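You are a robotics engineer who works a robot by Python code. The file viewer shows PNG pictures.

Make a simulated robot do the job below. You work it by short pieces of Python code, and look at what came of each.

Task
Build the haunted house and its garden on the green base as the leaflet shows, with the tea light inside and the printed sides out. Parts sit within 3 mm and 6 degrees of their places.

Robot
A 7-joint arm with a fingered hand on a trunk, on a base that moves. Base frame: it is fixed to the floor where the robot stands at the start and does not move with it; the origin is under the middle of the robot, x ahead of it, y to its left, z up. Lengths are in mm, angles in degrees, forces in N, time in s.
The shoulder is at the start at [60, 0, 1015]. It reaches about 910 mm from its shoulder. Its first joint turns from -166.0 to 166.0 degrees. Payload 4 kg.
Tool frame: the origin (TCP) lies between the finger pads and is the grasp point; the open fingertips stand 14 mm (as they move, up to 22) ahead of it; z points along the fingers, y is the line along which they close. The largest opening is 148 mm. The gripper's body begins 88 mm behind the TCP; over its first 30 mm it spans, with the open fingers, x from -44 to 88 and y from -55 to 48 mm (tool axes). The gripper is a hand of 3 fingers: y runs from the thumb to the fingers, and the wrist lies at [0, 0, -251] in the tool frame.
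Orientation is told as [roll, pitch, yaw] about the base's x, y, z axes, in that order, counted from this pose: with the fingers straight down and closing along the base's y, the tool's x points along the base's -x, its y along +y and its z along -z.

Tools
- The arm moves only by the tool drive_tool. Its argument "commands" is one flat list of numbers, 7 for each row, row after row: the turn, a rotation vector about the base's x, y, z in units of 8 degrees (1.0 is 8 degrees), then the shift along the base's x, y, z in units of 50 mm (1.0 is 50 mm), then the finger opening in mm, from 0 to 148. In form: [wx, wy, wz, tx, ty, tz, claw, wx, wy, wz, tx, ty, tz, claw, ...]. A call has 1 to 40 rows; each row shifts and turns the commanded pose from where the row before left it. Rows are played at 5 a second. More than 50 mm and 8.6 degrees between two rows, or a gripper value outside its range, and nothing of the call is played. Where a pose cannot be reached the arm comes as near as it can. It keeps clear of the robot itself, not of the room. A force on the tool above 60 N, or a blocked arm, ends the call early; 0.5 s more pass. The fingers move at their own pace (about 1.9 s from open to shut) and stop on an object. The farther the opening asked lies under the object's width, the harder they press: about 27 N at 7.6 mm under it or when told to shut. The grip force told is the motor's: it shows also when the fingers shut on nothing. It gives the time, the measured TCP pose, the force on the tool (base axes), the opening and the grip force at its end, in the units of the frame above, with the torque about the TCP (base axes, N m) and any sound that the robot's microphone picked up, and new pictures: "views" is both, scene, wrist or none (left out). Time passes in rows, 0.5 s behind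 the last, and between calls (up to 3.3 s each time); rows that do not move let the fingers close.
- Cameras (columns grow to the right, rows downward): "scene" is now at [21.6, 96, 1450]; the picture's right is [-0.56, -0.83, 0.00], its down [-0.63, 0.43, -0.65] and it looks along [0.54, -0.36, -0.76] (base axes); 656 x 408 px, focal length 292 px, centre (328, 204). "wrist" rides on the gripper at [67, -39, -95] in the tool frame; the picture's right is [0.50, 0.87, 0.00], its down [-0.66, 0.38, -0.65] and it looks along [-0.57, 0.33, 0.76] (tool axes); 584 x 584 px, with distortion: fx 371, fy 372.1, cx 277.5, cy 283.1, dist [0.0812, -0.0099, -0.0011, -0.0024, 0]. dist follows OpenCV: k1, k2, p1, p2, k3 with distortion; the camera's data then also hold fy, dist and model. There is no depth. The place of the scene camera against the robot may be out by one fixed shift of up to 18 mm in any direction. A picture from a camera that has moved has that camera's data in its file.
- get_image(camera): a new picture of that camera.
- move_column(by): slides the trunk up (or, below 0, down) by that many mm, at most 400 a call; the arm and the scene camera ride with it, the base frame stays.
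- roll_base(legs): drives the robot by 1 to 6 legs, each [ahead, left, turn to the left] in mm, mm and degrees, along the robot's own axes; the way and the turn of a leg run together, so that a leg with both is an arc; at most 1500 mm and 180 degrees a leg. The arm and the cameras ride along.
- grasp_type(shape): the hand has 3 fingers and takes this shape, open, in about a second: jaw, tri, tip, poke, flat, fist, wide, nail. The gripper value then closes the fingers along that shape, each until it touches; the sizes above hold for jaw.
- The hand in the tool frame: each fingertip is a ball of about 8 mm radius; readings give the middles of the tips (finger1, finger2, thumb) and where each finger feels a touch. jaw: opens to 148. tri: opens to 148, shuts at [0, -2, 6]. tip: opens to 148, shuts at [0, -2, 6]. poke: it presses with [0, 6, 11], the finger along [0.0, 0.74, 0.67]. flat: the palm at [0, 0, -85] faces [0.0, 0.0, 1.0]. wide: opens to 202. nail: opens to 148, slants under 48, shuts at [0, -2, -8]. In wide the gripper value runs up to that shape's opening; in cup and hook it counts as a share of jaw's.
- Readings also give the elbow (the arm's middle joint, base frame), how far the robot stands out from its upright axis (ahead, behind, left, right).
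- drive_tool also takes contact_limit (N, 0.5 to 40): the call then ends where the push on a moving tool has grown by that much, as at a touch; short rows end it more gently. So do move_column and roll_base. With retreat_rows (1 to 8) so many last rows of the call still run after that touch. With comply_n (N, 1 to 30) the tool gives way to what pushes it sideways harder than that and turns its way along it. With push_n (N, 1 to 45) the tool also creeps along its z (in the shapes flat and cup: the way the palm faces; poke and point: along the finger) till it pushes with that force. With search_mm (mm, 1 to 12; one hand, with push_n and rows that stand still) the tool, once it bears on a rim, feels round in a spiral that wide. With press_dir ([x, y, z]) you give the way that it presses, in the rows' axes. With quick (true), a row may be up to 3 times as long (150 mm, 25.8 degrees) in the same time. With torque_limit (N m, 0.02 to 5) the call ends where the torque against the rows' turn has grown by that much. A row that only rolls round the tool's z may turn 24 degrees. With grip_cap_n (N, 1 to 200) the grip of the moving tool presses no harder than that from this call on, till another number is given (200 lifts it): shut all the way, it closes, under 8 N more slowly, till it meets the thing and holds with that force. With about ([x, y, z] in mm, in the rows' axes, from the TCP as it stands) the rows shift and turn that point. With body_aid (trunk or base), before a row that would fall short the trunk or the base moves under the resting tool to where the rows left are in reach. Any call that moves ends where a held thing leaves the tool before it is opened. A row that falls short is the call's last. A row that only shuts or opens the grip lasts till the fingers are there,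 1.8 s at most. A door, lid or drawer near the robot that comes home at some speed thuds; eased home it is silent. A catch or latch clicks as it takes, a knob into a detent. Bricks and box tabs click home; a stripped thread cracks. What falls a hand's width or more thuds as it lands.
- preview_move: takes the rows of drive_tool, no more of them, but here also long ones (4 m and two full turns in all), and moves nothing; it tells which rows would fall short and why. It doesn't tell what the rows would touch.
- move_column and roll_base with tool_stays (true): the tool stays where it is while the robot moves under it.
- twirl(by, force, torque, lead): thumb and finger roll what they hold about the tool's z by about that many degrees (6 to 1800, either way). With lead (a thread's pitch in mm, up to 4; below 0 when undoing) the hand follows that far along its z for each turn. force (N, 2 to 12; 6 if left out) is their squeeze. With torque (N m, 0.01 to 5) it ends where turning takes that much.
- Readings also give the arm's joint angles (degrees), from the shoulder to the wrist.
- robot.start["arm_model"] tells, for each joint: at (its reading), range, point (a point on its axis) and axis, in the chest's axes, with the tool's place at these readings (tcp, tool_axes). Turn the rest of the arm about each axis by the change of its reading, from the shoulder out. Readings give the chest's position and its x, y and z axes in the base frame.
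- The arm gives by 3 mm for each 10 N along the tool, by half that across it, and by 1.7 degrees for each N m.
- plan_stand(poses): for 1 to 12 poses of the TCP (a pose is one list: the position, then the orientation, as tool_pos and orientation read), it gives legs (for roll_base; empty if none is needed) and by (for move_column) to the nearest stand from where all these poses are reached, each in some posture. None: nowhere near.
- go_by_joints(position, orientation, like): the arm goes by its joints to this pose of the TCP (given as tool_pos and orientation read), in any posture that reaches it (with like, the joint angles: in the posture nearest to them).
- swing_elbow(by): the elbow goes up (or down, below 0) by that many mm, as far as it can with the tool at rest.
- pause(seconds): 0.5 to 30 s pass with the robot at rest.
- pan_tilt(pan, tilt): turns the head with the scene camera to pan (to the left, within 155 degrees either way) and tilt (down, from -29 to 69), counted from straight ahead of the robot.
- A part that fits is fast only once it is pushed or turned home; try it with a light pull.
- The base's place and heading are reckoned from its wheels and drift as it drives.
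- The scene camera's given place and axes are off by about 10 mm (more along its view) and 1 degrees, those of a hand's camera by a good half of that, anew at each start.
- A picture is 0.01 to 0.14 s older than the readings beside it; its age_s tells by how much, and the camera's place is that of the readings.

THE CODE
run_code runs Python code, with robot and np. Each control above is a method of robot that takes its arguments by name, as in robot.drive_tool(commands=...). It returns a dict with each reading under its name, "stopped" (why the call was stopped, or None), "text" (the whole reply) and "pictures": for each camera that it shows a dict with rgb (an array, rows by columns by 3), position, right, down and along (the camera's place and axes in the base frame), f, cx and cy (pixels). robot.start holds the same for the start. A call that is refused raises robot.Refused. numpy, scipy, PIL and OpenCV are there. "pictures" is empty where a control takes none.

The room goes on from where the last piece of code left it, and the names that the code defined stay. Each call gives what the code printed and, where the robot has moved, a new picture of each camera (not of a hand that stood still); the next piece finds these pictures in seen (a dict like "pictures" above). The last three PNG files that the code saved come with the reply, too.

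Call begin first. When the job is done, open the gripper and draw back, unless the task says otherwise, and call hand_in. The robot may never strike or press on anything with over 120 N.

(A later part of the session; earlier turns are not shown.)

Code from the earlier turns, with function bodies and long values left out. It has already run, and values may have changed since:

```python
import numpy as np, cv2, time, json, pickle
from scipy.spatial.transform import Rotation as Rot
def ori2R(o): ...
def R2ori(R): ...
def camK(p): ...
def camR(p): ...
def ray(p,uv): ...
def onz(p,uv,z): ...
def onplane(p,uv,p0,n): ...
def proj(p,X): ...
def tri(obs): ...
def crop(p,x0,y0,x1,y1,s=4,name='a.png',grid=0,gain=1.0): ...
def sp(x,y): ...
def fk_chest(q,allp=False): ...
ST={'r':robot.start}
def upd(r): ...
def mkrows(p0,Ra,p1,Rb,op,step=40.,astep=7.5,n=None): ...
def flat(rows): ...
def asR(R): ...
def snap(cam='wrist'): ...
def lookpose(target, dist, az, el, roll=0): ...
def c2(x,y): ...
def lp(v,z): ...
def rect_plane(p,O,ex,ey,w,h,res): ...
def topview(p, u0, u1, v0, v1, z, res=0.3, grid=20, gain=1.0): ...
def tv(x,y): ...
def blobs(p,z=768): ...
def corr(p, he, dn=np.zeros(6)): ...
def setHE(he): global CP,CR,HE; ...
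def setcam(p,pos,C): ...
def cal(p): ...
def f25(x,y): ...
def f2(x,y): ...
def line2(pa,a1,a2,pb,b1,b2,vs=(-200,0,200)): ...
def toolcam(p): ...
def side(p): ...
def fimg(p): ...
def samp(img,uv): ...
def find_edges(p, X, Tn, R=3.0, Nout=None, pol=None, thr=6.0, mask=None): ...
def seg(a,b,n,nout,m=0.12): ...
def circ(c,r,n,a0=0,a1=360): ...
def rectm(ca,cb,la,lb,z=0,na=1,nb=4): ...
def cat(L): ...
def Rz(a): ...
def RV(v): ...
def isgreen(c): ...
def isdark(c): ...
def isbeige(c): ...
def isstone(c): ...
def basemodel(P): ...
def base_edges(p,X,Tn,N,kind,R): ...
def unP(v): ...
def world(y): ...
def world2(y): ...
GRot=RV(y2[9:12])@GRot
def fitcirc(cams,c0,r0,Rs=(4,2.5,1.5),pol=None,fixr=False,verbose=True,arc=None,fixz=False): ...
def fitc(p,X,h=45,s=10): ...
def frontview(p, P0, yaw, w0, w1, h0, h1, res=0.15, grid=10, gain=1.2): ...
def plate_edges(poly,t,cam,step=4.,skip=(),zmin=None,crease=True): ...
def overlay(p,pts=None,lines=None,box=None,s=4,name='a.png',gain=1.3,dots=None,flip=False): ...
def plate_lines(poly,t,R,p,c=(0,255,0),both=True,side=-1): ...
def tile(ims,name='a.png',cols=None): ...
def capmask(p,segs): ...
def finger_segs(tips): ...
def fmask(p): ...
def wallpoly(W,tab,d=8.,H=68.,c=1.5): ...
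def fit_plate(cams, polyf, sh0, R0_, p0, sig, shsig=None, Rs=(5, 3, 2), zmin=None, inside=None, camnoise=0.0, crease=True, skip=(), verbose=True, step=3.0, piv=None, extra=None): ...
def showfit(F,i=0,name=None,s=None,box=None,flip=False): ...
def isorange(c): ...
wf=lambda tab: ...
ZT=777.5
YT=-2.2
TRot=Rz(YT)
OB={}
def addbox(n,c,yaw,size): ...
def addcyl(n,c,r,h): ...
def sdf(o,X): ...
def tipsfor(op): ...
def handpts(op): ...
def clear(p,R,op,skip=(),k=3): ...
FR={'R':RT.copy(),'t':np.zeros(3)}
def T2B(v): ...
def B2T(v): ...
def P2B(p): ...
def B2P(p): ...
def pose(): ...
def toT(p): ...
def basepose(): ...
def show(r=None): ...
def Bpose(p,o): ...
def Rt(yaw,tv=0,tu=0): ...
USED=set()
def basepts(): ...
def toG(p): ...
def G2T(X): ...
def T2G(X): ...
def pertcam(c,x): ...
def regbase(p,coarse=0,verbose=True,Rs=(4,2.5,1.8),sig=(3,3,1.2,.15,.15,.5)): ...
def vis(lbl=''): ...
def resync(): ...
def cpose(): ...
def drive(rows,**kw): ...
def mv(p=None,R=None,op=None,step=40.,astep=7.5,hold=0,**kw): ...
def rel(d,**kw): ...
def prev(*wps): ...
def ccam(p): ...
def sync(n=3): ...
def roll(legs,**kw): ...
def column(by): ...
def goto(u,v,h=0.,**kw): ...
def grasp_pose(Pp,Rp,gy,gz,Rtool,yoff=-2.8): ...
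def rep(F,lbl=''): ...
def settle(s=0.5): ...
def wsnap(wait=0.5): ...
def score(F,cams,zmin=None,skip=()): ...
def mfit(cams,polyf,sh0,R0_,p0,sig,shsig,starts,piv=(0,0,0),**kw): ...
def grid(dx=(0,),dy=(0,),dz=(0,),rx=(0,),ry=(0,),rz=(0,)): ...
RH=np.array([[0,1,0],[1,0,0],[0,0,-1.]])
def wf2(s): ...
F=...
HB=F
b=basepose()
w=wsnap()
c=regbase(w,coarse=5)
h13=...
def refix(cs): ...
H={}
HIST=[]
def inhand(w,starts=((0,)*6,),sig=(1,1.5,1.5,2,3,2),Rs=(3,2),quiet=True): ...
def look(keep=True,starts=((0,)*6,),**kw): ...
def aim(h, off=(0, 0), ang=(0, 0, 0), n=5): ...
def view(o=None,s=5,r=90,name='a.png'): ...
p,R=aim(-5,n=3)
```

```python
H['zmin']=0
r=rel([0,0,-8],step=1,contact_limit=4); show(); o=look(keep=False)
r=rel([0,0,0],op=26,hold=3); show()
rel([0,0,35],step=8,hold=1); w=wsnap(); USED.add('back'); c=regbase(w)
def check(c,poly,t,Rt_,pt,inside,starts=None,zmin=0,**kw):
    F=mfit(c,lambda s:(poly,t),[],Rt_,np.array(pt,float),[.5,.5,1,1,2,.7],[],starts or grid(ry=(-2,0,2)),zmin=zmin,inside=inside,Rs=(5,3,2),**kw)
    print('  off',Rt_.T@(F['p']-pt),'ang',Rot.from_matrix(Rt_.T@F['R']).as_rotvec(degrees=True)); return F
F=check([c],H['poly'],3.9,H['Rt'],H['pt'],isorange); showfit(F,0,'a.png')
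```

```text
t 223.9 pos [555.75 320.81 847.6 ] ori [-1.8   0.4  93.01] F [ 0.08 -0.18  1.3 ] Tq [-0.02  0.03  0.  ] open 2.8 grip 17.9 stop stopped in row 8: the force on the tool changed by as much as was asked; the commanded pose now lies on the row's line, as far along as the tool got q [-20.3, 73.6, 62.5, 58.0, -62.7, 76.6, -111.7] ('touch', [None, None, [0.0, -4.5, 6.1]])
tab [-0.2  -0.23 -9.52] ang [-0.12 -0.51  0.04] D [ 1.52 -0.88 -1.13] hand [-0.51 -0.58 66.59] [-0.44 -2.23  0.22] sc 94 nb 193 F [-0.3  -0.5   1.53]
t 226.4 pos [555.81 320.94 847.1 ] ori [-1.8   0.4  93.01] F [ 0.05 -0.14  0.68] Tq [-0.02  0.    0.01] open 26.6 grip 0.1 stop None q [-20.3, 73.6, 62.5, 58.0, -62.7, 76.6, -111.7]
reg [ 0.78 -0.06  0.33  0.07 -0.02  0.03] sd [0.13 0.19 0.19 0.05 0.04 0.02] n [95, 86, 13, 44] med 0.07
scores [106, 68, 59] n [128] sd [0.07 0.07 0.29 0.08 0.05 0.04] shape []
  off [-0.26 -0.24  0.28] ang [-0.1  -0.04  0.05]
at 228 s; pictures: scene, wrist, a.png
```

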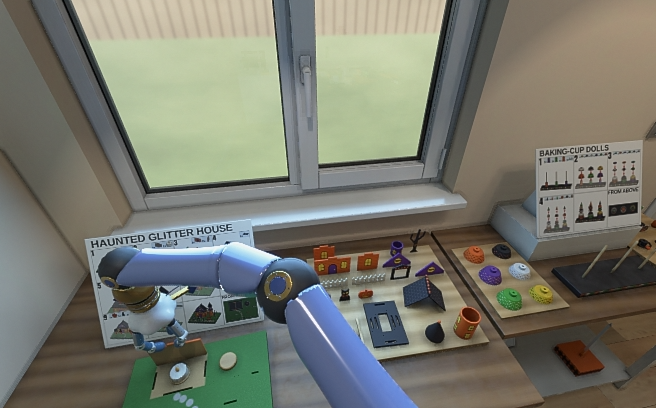

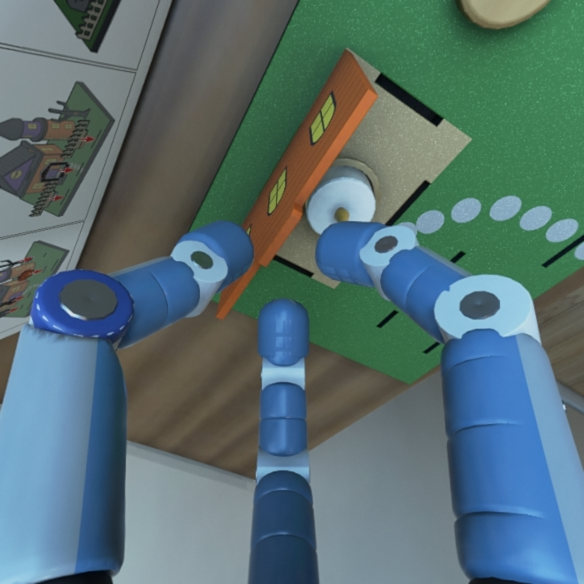

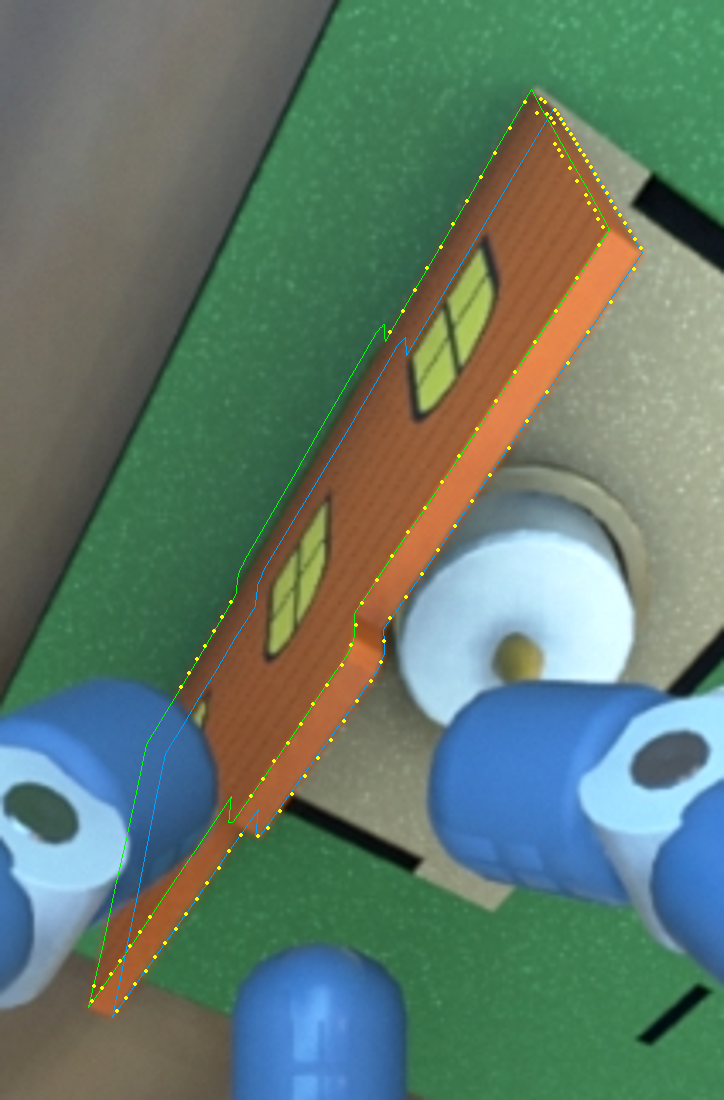

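```python
h14=r'''
def locate(P0,R0_,poly,t,inside,cams,starts=None,zmin=0,sig=(3,3,.6,.25,.5,.7),**kw):
    F=mfit(cams,lambda s:(poly,t),[],R0_,np.array(P0,float),sig,[],starts or grid(dx=(-4,-2,0,2,4),dy=(-2,2)),zmin=zmin,inside=inside,Rs=(5,3,2),**kw); rep(F,'part'); return F
def over(name,P0,gz,tilt,up=32,op=30,gy=0):
    Rg=TRot@Rt(-90,tilt); pg=grasp_pose(np.array(P0,float),TRot,gy,gz,Rg); print('clear',clear(pg,Rg,op,[name,'tray']))
    p1=pg+[-15,0,0]; p1[2]=max(pg[2]+up+20,915)
    t=prev((p1,Rg),(pg+[0,0,up],Rg),(pg,Rg)); print(t)
    if not t.startswith('every'): return None
    mv(p1,Rg,op=op,step=30); mv(pg+[0,0,up],Rg,step=15,hold=1); return wsnap()
def grab(name,F,w,gz,tilt,gy=0,cap=10,lift=15):
    Pp=F['p']-(w['tp']-w['cp']); Pp[2]=ZT-(w['tp']-w['cp'])[2]; Rg=TRot@Rt(-90,tilt); pg=grasp_pose(Pp,TRot,gy,gz,Rg,-2.7)
    p=cpose()[0]; mv([pg[0],pg[1],p[2]],Rg,step=5)
    r=mv(pg,step=5,contact_limit=3,hold=1)
    if r['stopped']: show(); return None
    r=rel([0,0,0],op=0,hold=3,grip_cap_n=cap); show(); 
    r=rel([0,0,lift],step=2,contact_limit=6,hold=1); show()
    if r['stopped']: return None
    H.update(R=RH.copy(),p=np.array([-gy,-2.7,6.+gz])); OB.pop(name,None); HIST.clear(); H.pop('zmin',None); return wsnap()
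'''
open('h14.py','w').write(h14); exec(h14)
addbox('hback',G2T([86,48,0]),3.22,[4,120,77])
rel([0,0,60]); mv([500,100,980],Rt(0)); mv([600,-200,960],Rt(-90),op=30)
SW=wallpoly(70.6,40,10,69.9,2)
w=over('side1',[761.4,-234,ZT],60,-4)
F=locate([761.4,-234,ZT],TRot,SW,3.9,isorange,[w]); showfit(F,0,'a.png')
```

```text
clear [(25.7, 'front'), (27.6, 'gable1'), (33.3, 'fence2')]
every row is in reach
scores [92, 91, 91, 62, 50, 45] n [108] sd [0.09 0.11 0.3  0.09 0.06 0.06] shape []
part [ 761.   -234.56  776.72] [-0.13 -0.   -2.11]
at 238 s; pictures: scene, wrist, a.png
```

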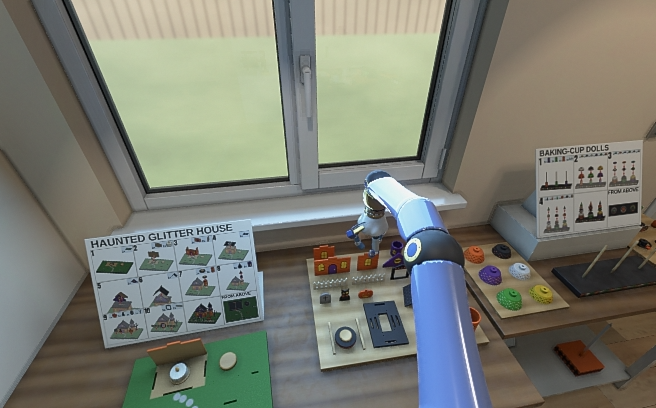

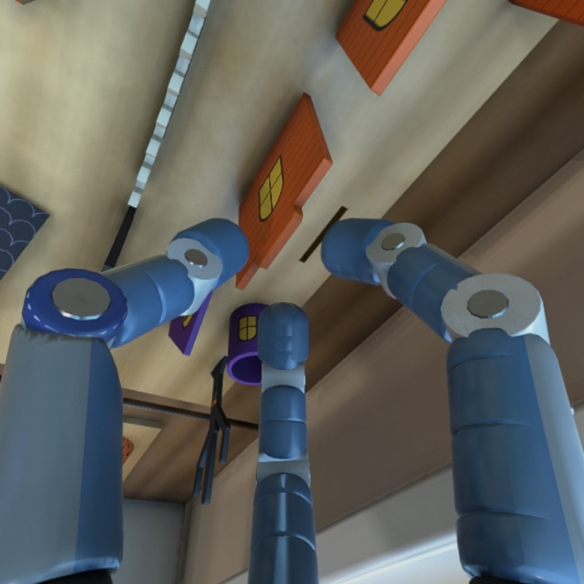

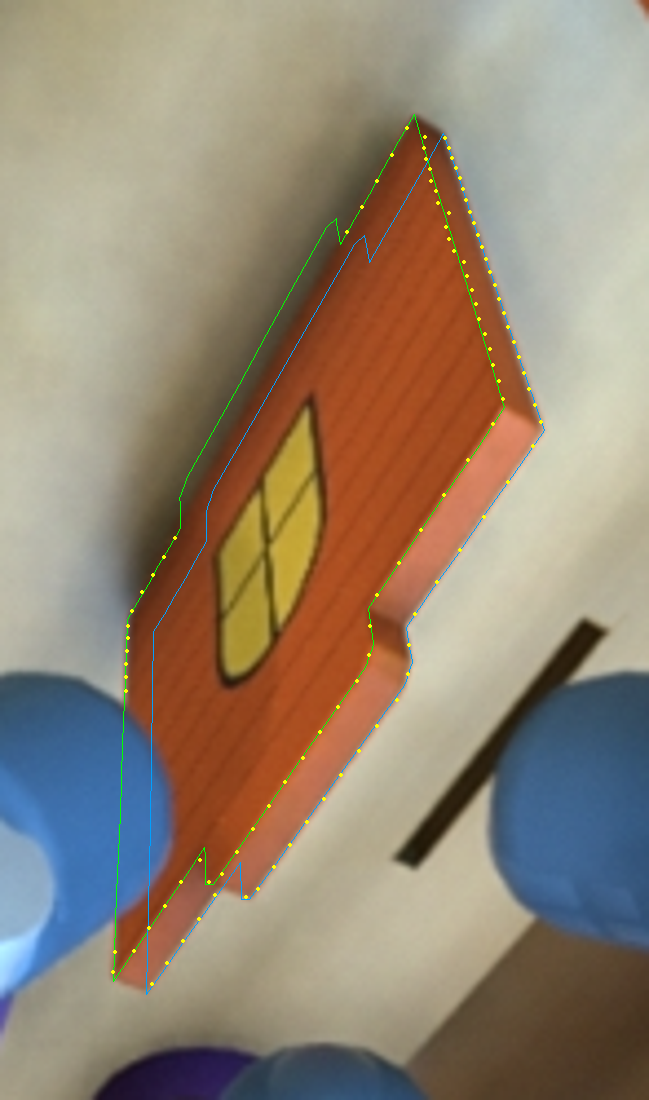

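```python
H.update(poly=SW,t=3.9,inside=isorange,d=10,tab=40,Rt=Rz(-90),pt=np.array([48,106,0.]))
w=grab('side1',F,w,60,-4,cap=12)
F=inhand(w,grid(ry=(-3,0,3),dz=(-1,1)),quiet=False); H['R'],H['p']=F['R'],F['p']
mv([745,-234,965],step=20); mv([520,0,975],Rt(-120),step=30)
print(prev((G2T([42,106,165]),GRot@Rt(-180)),(G2T([48,104,66]),GRot@Rt(-180))))
mv(G2T([40,103,165]),GRot@Rt(-180),step=30,hold=1); show()
o=look(starts=grid(ry=(-2,0,2))); view(r=130,s=3)
```

```text
t 242.9 pos [ 763.06 -234.62  843.8 ] ori [  3.9   -0.1  -92.09] F [-0.18  0.04  0.24] Tq [-0.01  0.01  0.  ] open 4.4 grip 12.5 stop None q [21.3, 69.8, 30.6, 43.4, -30.4, 68.4, 2.4] ('touch', [[2.6, 1.9, 5.6], [-2.9, 2.7, 4.9], [-0.4, -5.7, 5.2]])
t 244.9 pos [ 761.4  -234.56  856.8 ] ori [  3.9   -0.1  -92.09] F [-0.08 -0.58  0.2 ] Tq [-0.03  0.01  0.  ] open 4.2 grip 12.0 stop None q [21.3, 68.8, 30.7, 42.9, -30.0, 69.8, 2.1] ('touch', [[3.4, 1.7, 4.9], None, [-0.2, -4.2, 5.6]])
scores [74, 74, 68, 62, 36] n 94 sd [0.11 0.12 0.26 0.1  0.05 0.06] p [-1.35 -2.5  65.46] rot [ 0.09 -0.29 -0.07]
every row is in reach
t 252.8 pos [506.53 371.86 945.1 ] ori [   0.     -0.3  -176.99] F [ 0.3 -0.2  0.2] Tq [0.01 0.   0.  ] open 4.2 grip 12.2 stop None q [-42.4, 57.4, 22.4, 47.1, -19.0, 78.4, 145.9] ('touch', [None, None, [0.8, -4.9, 5.3]])
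tab [ 4.01 -9.4  90.4 ] ang [ 0.26 -2.4   0.1 ] D [-0.77 -0.96  0.2 ] hand [-0.44 -0.34 64.82] [ 0.48 -2.43  0.24] sc 78 nb 203 F [-0.16 -0.22 -0.11]
at 253 s; pictures: scene, wrist, a.png
```

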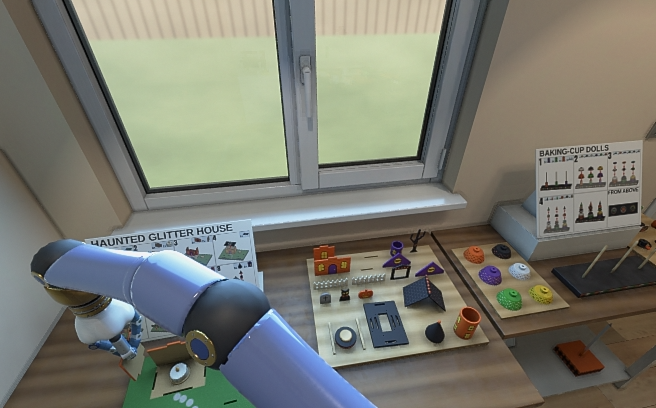

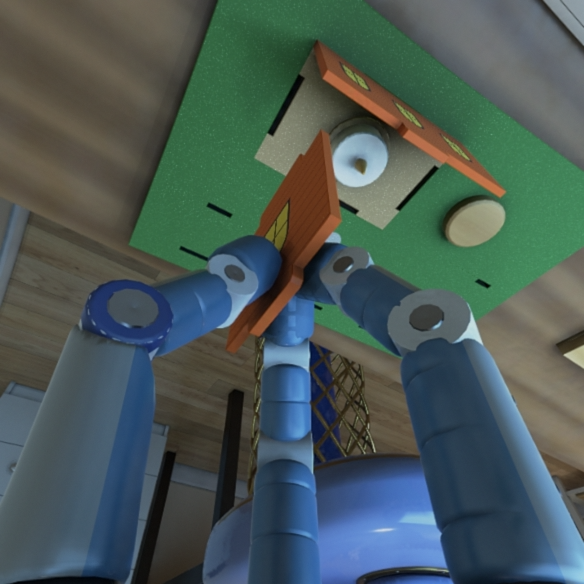

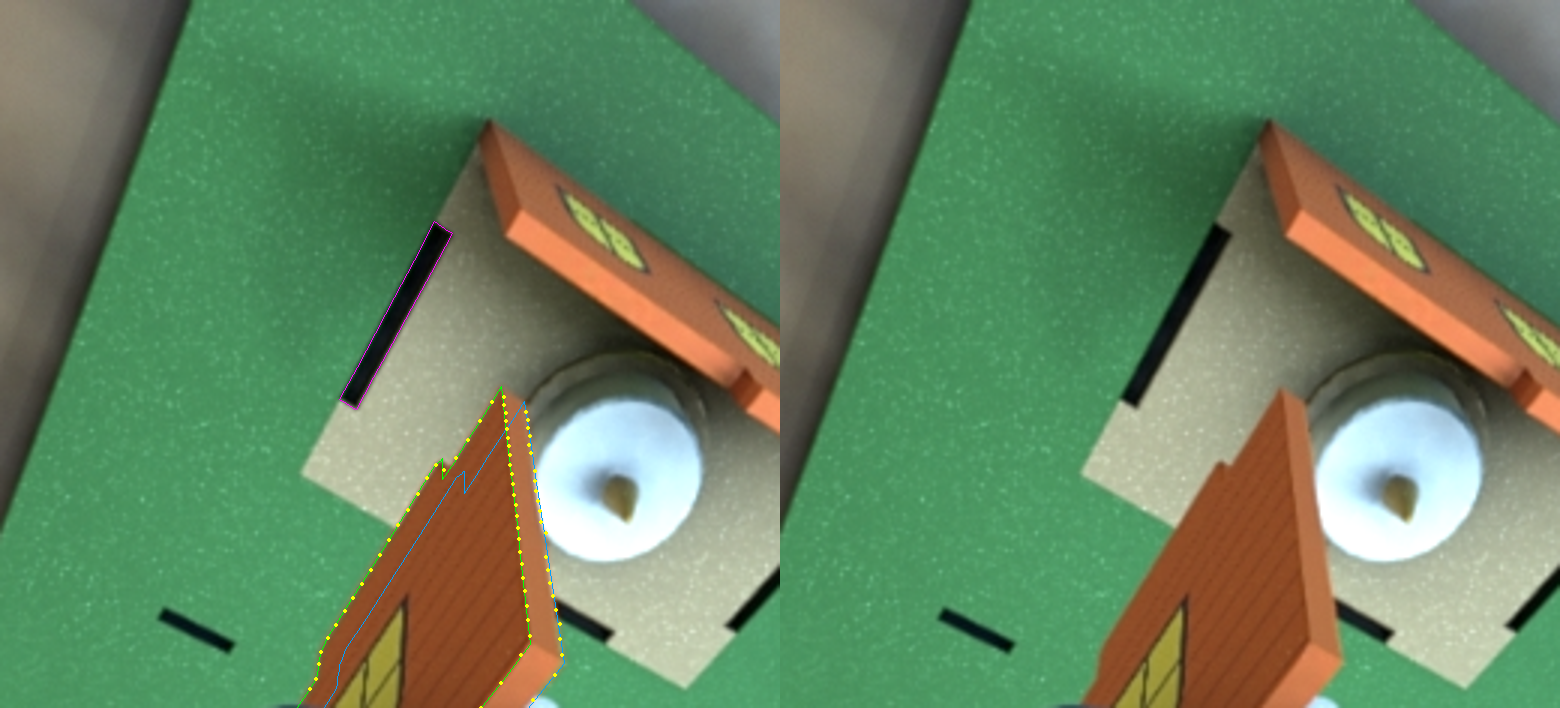

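```python
h15=r'''
def approach(steps,n=3):
    for h,off in steps:
        r=mv(*aim(h,off,n=n),step=10,hold=1,contact_limit=2.5)
        if r['stopped']: print('touch on the way'); show(); look(keep=False); return False
        look(starts=grid(ry=(-1,0,1)) if h>10 else ((0,)*6,))
    return True
def insert(off=(0,0),tries=6,depth=5,lim=2.5):
    for k in range(tries):
        mv(*aim(1.6,off,n=4),step=3,hold=1); o=look()
        p,R=aim(-depth,off,n=4); p0=cpose()[0]
        mv([p[0],p[1],p0[2]],step=3)
        r=mv(p,step=1,contact_limit=lim); H['zmin']=0; o=look(keep=False); H.pop('zmin')
        if o['tab'][2]<-2.6: print('IN at try',k+1); H['zmin']=0; return True
        print('blocked'); rel([0,0,2.5],step=2)
    return False
def seat(lim=4):
    z=H['last']['tab'][2]; r=rel([0,0,-(H['d']+z)-2.5],step=1,contact_limit=lim); o=look(keep=False); return o['tab'][2]<-H['d']+1.0
def release(name,op=26,up=35):
    rel([0,0,0.4]); r=rel([0,0,0],op=op,hold=3); rel([0,0,up],step=8,hold=1); USED.add(name); w=wsnap(); return regbase(w)
'''
open('h15.py','w').write(h15); exec(h15)
ok=approach([(30,(0,-6)),(8,(0,-4)),(3,(0,-1.5))]) and insert(off=(0,-0.5))
view()
```

```text
tab [-0.32 -5.86 29.35] ang [-0.14 -0.2   0.03] D [-0.54 -0.46 -0.6 ] hand [-0.79 -0.2  64.65] [ 0.08 -2.64  0.18] sc 81 nb 197 F [-0.07  0.26 -0.28]
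tab [ 0.97 -3.73  7.51] ang [ 0.35 -0.09  0.23] D [-0.81 -1.64 -0.82] hand [-0.27 -0.42 64.52] [ 0.57 -2.51  0.39] sc 65 nb 197 F [ 0.01 -0.05 -0.27]
tab [ 0.31 -2.02  2.85] ang [ 0.28 -0.22  0.2 ] D [-1.57 -1.05 -0.57] hand [-0.4  -0.32 64.49] [ 0.47 -2.61  0.32] sc 67 nb 187 F [-0.09  0.43 -0.55]
tab [0.6  0.3  1.57] ang [ 0.34 -0.28  0.18] D [-0.88 -1.34 -0.62] hand [-0.   -0.36 64.33] [ 0.53 -2.65  0.29] sc 60 nb 186 F [-0.5   0.09 -0.34]
tab [0.86 0.27 0.98] ang [ 0.54 -0.61  0.37] D [-1.08 -1.33 -1.2 ] hand [ 0.42 -0.14 63.96] [ 0.73 -2.99  0.49] sc 41 nb 183 F [0.1  0.04 1.29]
blocked
tab [-0.41  1.05  1.43] ang [0.36 0.17 0.26] D [-0.08 -1.08 -1.13] hand [ 0.67 -0.35 64.03] [ 0.92 -2.81  0.38] sc 59 nb 182 F [ 0.18  0.29 -0.19]
tab [-0.96  1.45 -6.49] ang [0.61 0.55 0.2 ] D [-0.32 -1.19 -2.49] hand [ 1.62 -0.96 63.84] [ 1.18 -2.41  0.31] sc 47 nb 179 F [ 0.02  0.05 -0.04]
IN at try 2
at 267 s; pictures: scene, wrist, a.png
```

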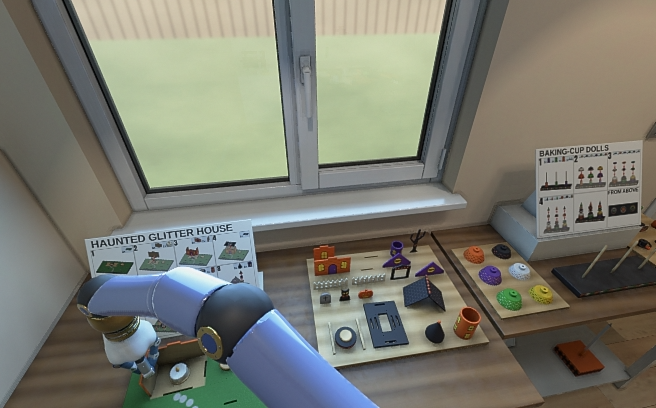

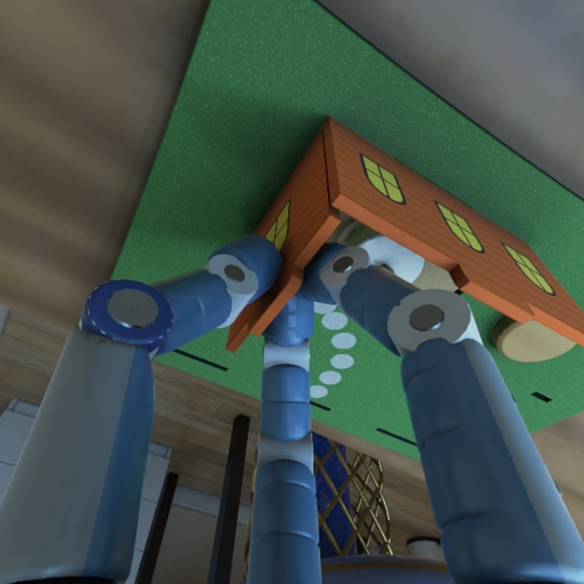

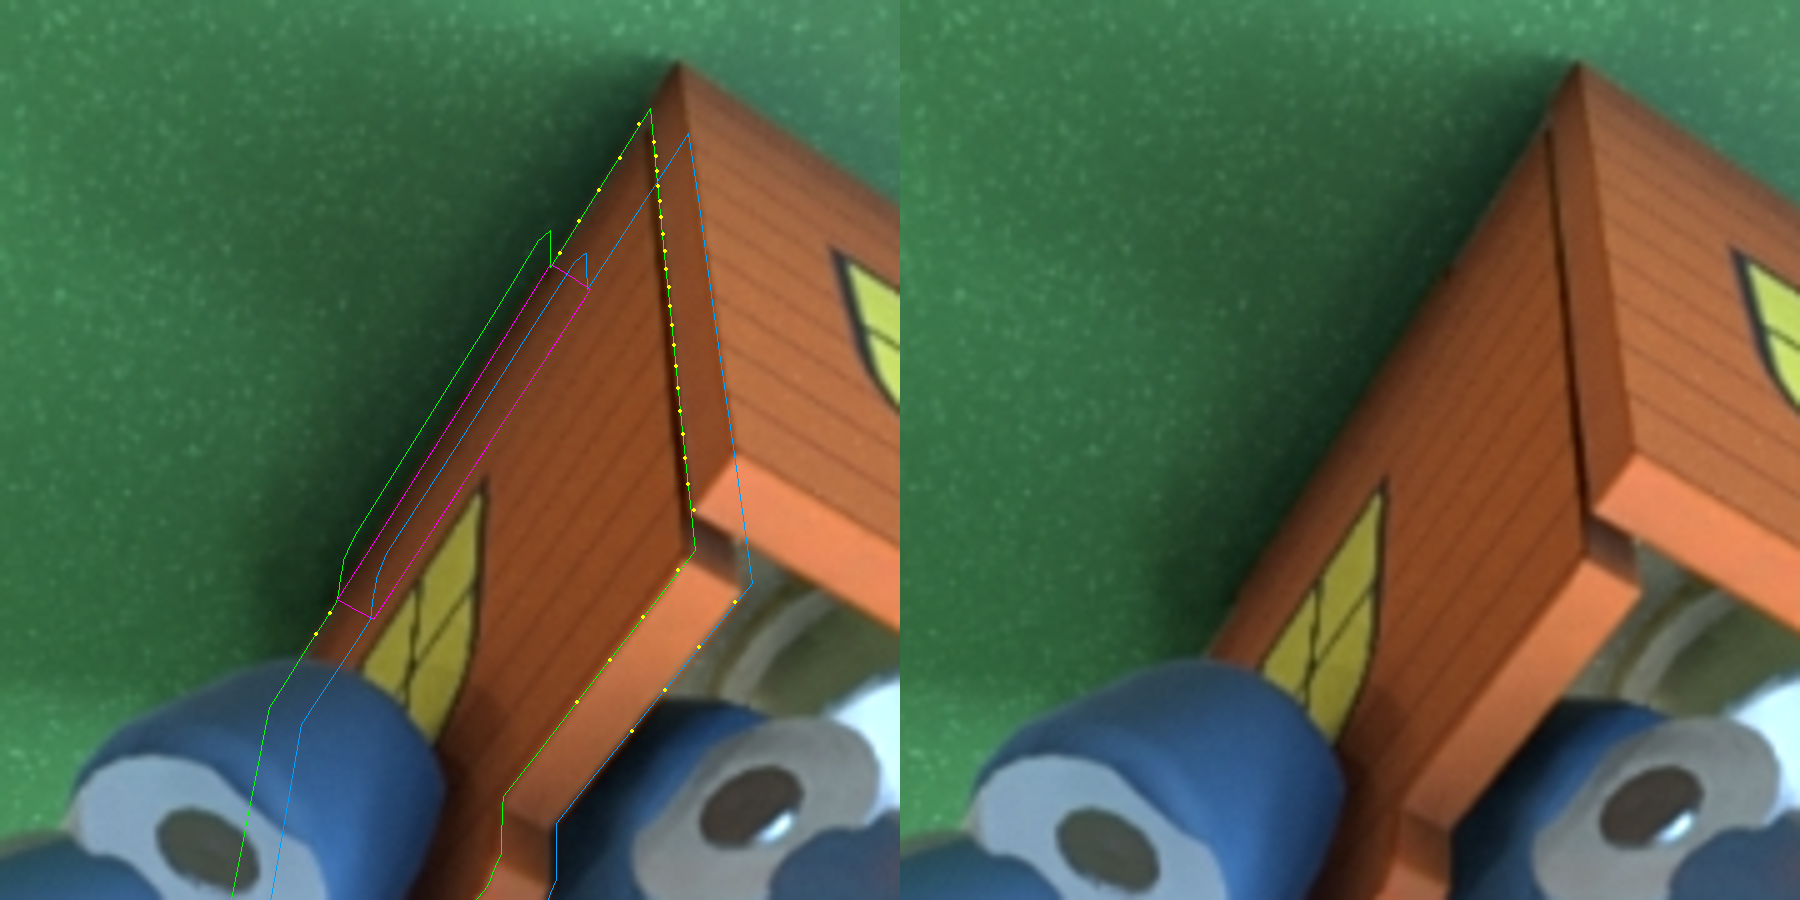

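```python
print(seat()); show()
c=release('left')
F=check([c],H['poly'],3.9,H['Rt'],H['pt'],isorange); showfit(F,0,'a.png'); addbox('hleft',G2T([48,106,0]),3.22,[71,4,77])
```

```text
tab [-0.57  0.89 -8.98] ang [-0.07  0.01  0.1 ] D [ 0.32 -0.79  0.76] hand [ 0.55 -0.28 63.8 ] [ 0.52 -2.95  0.19] sc 46 nb 179 F [-0.26 -0.18  0.72]
False
t 269.6 pos [517.95 373.06 843.4 ] ori [  -3.     -0.7  -176.89] F [-0.26 -0.18  0.72] Tq [0.   0.02 0.  ] open 4.2 grip 12.2 stop None q [-39.6, 63.7, 23.0, 53.6, -20.2, 64.2, 145.6] ('touch', [None, None, [0.1, -5.7, 5.0]])
reg [ 1.14 -0.44 -0.7  -0.02 -0.09  0.06] sd [0.13 0.18 0.12 0.03 0.03 0.03] n [112, 69, 0, 86] med 0.06
scores [75, 39, 36] n [85] sd [0.09 0.19 0.38 0.15 0.07 0.07] shape []
  off [-0.35 -0.03  0.13] ang [0.24 0.14 0.21]
at 274 s; pictures: scene, wrist, a.png
```

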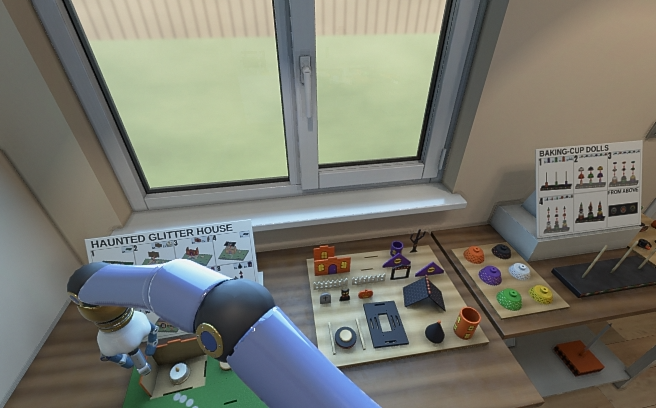

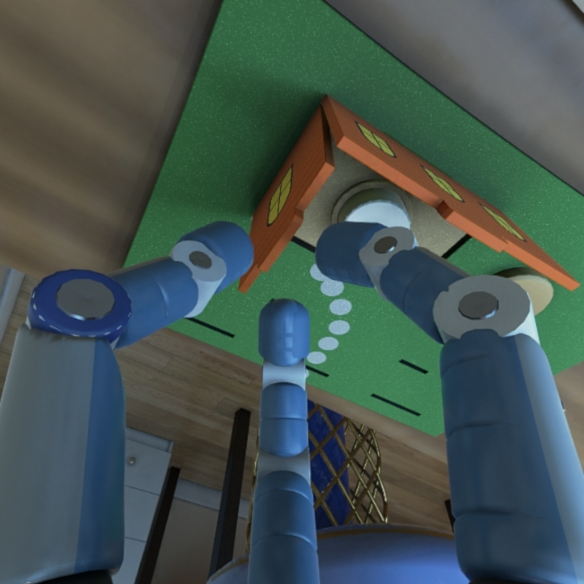

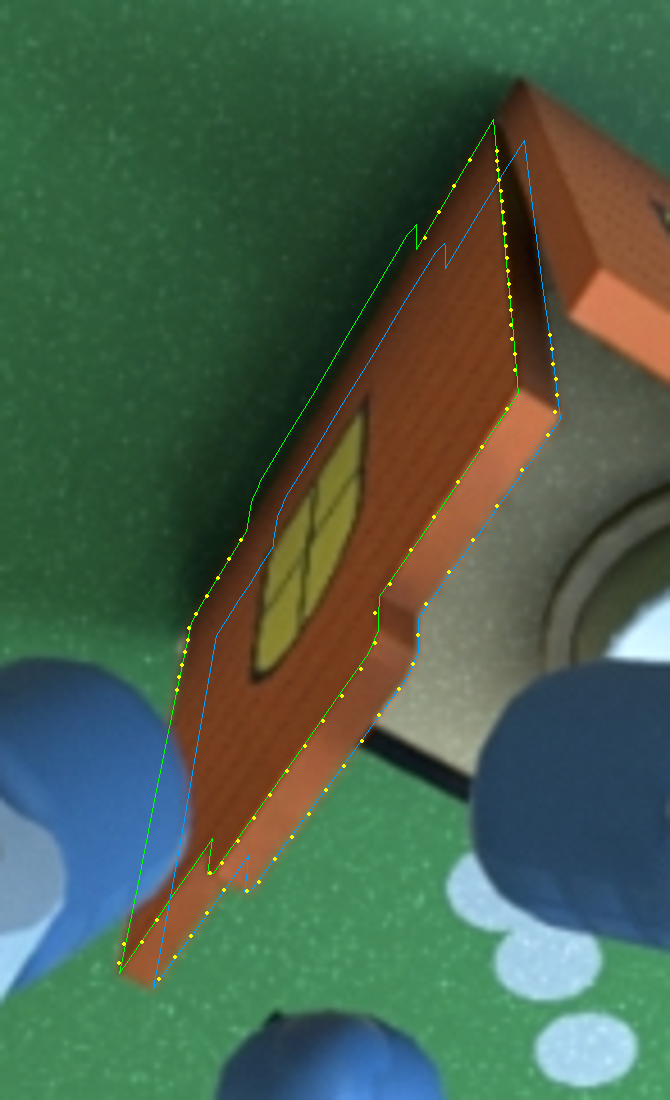

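```python
BW=wallpoly(119.4,48,10,69.9,2)
F=mfit([c],lambda s:(BW,3.9),[],Rz(180),np.array([86,48,0.]),[1.5,1,2,2,5,1],[],grid(ry=(-12,-9,-6,-3,0),dz=(0,2)),zmin=0,inside=isorange,Rs=(6,3,2)); print(F['p'],Rot.from_matrix(Rz(180).T@F['R']).as_rotvec(degrees=True))
i1=showfit(F,0,None,s=3)
rel([0,0,40]); mv(G2T([40,130,150]),GRot@Rt(-150),op=100); w=wsnap(); c2_=regbase(w)
F=mfit([c,c2_],lambda s:(BW,3.9),[],F['R'],F['p'],[1.5,1,2,2,5,1],[],grid(),zmin=0,inside=isorange,Rs=(6,3,2)); print(F['p'],Rot.from_matrix(Rz(180).T@F['R']).as_rotvec(degrees=True))
tile([i1,showfit(F,1,None,s=3)])
print(ST['r']['text'])
```

```text
scores [139, 138, 138, 65, 64, 59] n [160] sd [0.04 0.18 0.3  0.14 0.03 0.02] shape []
[86.46 49.18  1.26] [-0.25 -4.41  0.  ]
reg [ 0.79 -0.18 -0.44  0.04  0.01  0.11] sd [0.18 0.15 0.18 0.03 0.03 0.02] n [189, 102, 10, 113] med 0.07
scores [196] n [160, 64] sd [0.03 0.1  0.09 0.11 0.03 0.02] shape []
[86.41 49.    1.13] [-0.01 -4.42  0.06]
t: 276.1
tool_pos: [620.9, 171.8, 929.8]
orientation: [0.2, 0.2, -169.6]
force: [0.2, -0.6, -0.2]
mean force: [-0.41, -0.34, 0.13]
torque: [-0.01, -0.01, 0.0]
opening: 98.4
finger_force: 0.1
shape: jaw
fingertips: [[50.9, 29.1, 6.4], [-50.0, 29.2, 6.0], [0.5, -58.8, 6.2]]
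joint angles: [-45.3, 64.7, 25.5, 35.9, -23.4, 82.4, 116.9]
elbow: [351.9, -14.3, 1188.7]
trunk travel left (down, up): [-510.0, 80.0]
robot x, y, heading: [10.0, -126.7, -22.5]
stands out: [530.0, 290.0, 610.0, 313.0]
chest position: [9.1, -125.3, 1075.0]
chest axes: [[0.9222, -0.3867, -0.0001], [0.3867, 0.9222, -0.0002], [0.0002, 0.0002, 1.0]]
head pan, tilt: [-10.0, 35.1]
at 276 s; pictures: scene, wrist, a.png
```

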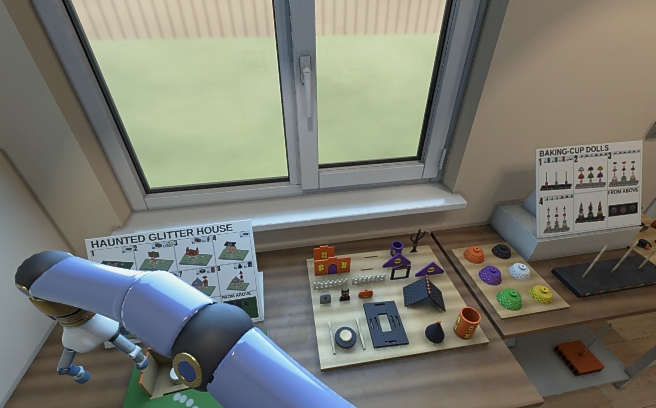

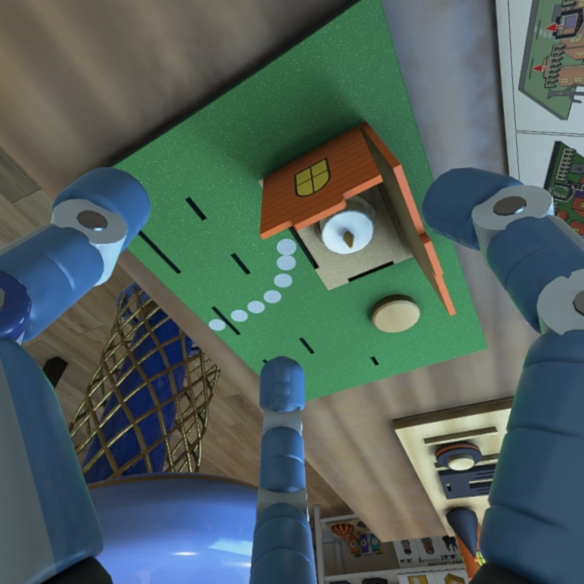

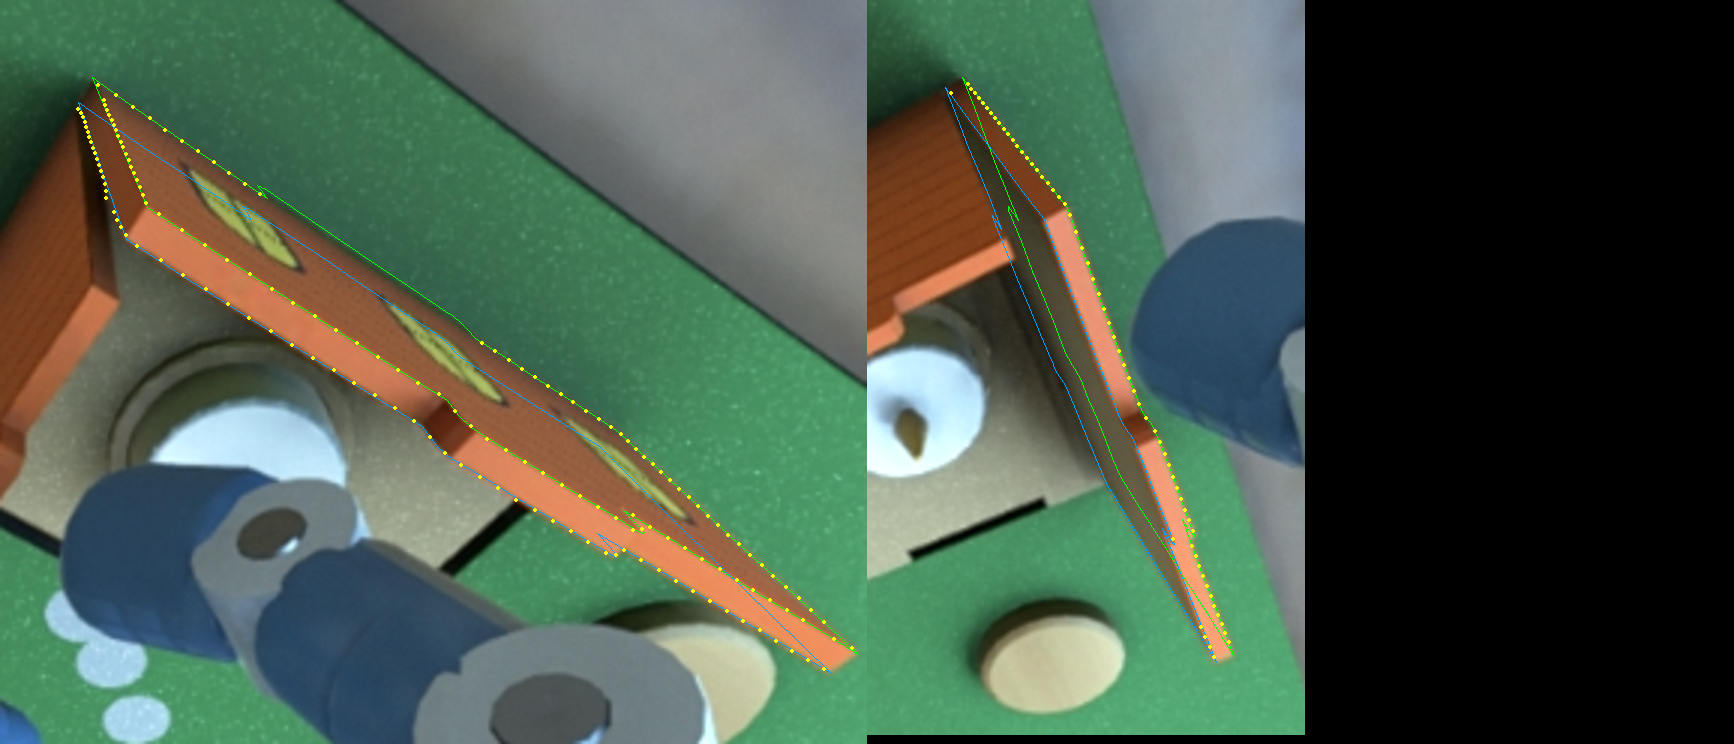

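```python
mv([520,200,990],Rt(-120),op=26); mv([620,-90,960],Rt(-90,-10))
P0=[821.3,-97,ZT]; addbox('side2',P0,YT,[4,71,77])
w=over('side2',P0,63,-10,op=26,up=30)
if w is not None:
    F=locate(P0,TRot,SW,3.9,isorange,[w]); showfit(F,0,'a.png'); show()
```

```text
clear [(7.0, 'front'), (75.4, 'fence1'), (103.6, 'fence2')]
every row is in reach
scores [90, 90, 90, 90, 50, 46] n [99] sd [0.1  0.1  0.3  0.08 0.08 0.08] shape []
part [821.48 -96.37 776.94] [-0.01 -0.05 -1.99]
t 283.7 pos [820.59 -99.86 878.1 ] ori [  9.9    0.1  -92.29] F [-0.18 -0.18 -0.11] Tq [-0.01 -0.   -0.02] open 25.3 grip 0.1 stop None q [3.7, 77.3, 31.0, 19.8, -31.7, 75.8, 8.9]
at 284 s; pictures: scene, wrist, a.png
```

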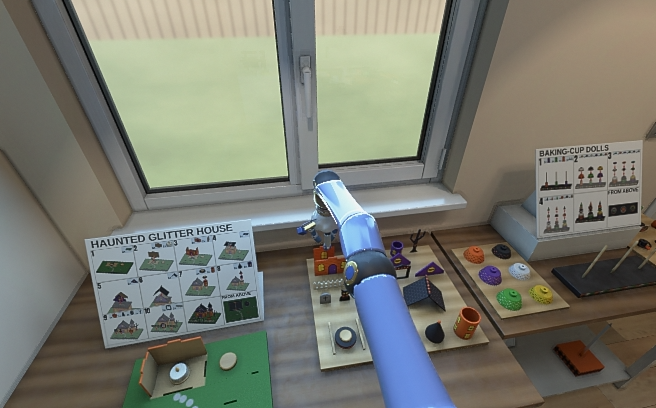

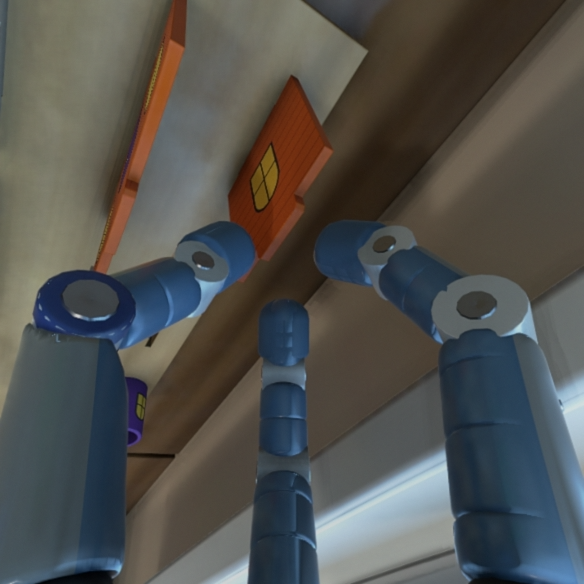

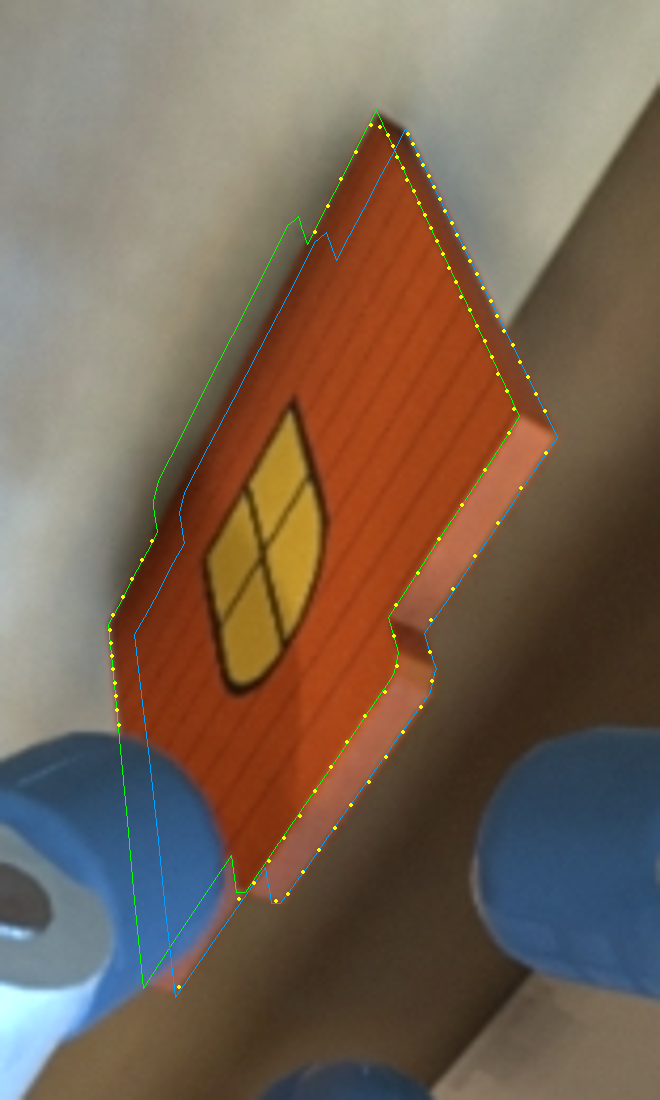

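```python
_inh=inhand
def inhand(w,starts=((0,)*6,),**kw):
    if H.get('freeze') and 'sig' not in kw: kw['sig']=(0.4,.06,.08,.05,3,.15)
    return _inh(w,starts,**kw)
H.update(poly=SW,t=3.9,inside=isorange,d=10,tab=40,Rt=Rz(90),pt=np.array([48,-10,0.]),freeze=False)
w=grab('side2',F,w,63,-10,cap=12)
F=inhand(w,grid(ry=(-3,0,3),dz=(-1,1)),quiet=False); H['R'],H['p']=F['R'],F['p']
mv([808,-97,900],TRot@Rt(-90,-11),step=15); mv([800,-97,965],TRot@Rt(-90,-12),step=20); mv([560,30,975],Rt(-60),step=30)
mv(G2T([40,-8,168]),GRot@Rt(0),step=30,hold=1); show()
o=look(starts=grid(ry=(-2,0,2)))
ok=approach([(70,(0,6)),(30,(0,6))]); H['freeze']=True
ok=ok and approach([(8,(0,4)),(3,(0,1))]); view(s=4,r=110)
```

```text
t 288.0 pos [824.14 -94.37 845.5 ] ori [  9.8    0.1  -92.29] F [-0.24  0.02  0.1 ] Tq [0.01 0.01 0.01] open 2.9 grip 11.4 stop None q [2.0, 82.9, 31.2, 14.9, -32.4, 74.6, 8.2] ('touch', [[3.9, 1.8, 5.5], [-3.8, 1.5, 5.0], [-0.4, -5.6, 7.2]])
t 290.0 pos [822.69 -94.   862.6 ] ori [  9.9    0.1  -92.29] F [-0.47  0.35 -0.3 ] Tq [-0.01  0.01  0.03] open 3.0 grip 11.9 stop None q [2.6, 80.6, 31.5, 17.4, -32.6, 74.7, 9.0] ('touch', [None, None, [0.2, -4.7, 6.6]])
scores [44, 43, 31, 29, 29] n 51 sd [0.17 0.14 0.36 0.17 0.07 0.1 ] p [ 1.11 -5.97 68.94] rot [-0.06  2.86 -0.17]
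t 297.8 pos [513.62 260.89 946.1 ] ori [0.1  0.2  3.21] F [ 0.02 -0.32 -0.5 ] Tq [ 0.02  0.01 -0.02] open 3.5 grip 11.9 stop None q [-12.6, 50.7, 53.7, 77.8, -40.8, 71.6, -24.6] ('touch', [None, None, [-0.1, -4.6, 6.1]])
tab [-1.93 10.77 88.47] ang [-0.02  0.28 -0.48] D [-1.18 -0.66 -0.83] hand [ 1.66 -3.52 68.69] [ 0.04  0.52 -0.29] sc 53 nb 211 F [ 0.03  0.15 -0.02]
tab [-0.21  6.09 71.26] ang [-0.06  0.15  0.02] D [-1.23 -0.55  0.17] hand [ 1.74 -3.52 68.43] [ 0.02  0.43 -0.29] sc 51 nb 202 F [-0.11 -0.19 -0.54]
tab [-0.86  6.94 31.29] ang [-0.06 -0.01 -0.01] D [-2.14 -1.4   0.72] hand [ 1.78 -3.42 68.21] [-0.02  0.28 -0.33] sc 54 nb 200 F [ 0.21  0.16 -0.4 ]
tab [-0.7   3.92  8.66] ang [ 0.06 -0.03  0.09] D [-1.32 -1.6   0.7 ] hand [ 1.81 -3.4  68.23] [-0.03  0.26 -0.33] sc 50 nb 166 F [-0.13  0.39  0.09]
tab [-0.12  1.12  3.62] ang [ 0.14 -0.08 -0.13] D [-1.43 -1.41  1.16] hand [ 1.91 -3.29 68.25] [ 0.01  0.18 -0.55] sc 47 nb 161 F [-0.51 -0.23 -0.48]
at 306 s; pictures: scene, wrist, a.png
```

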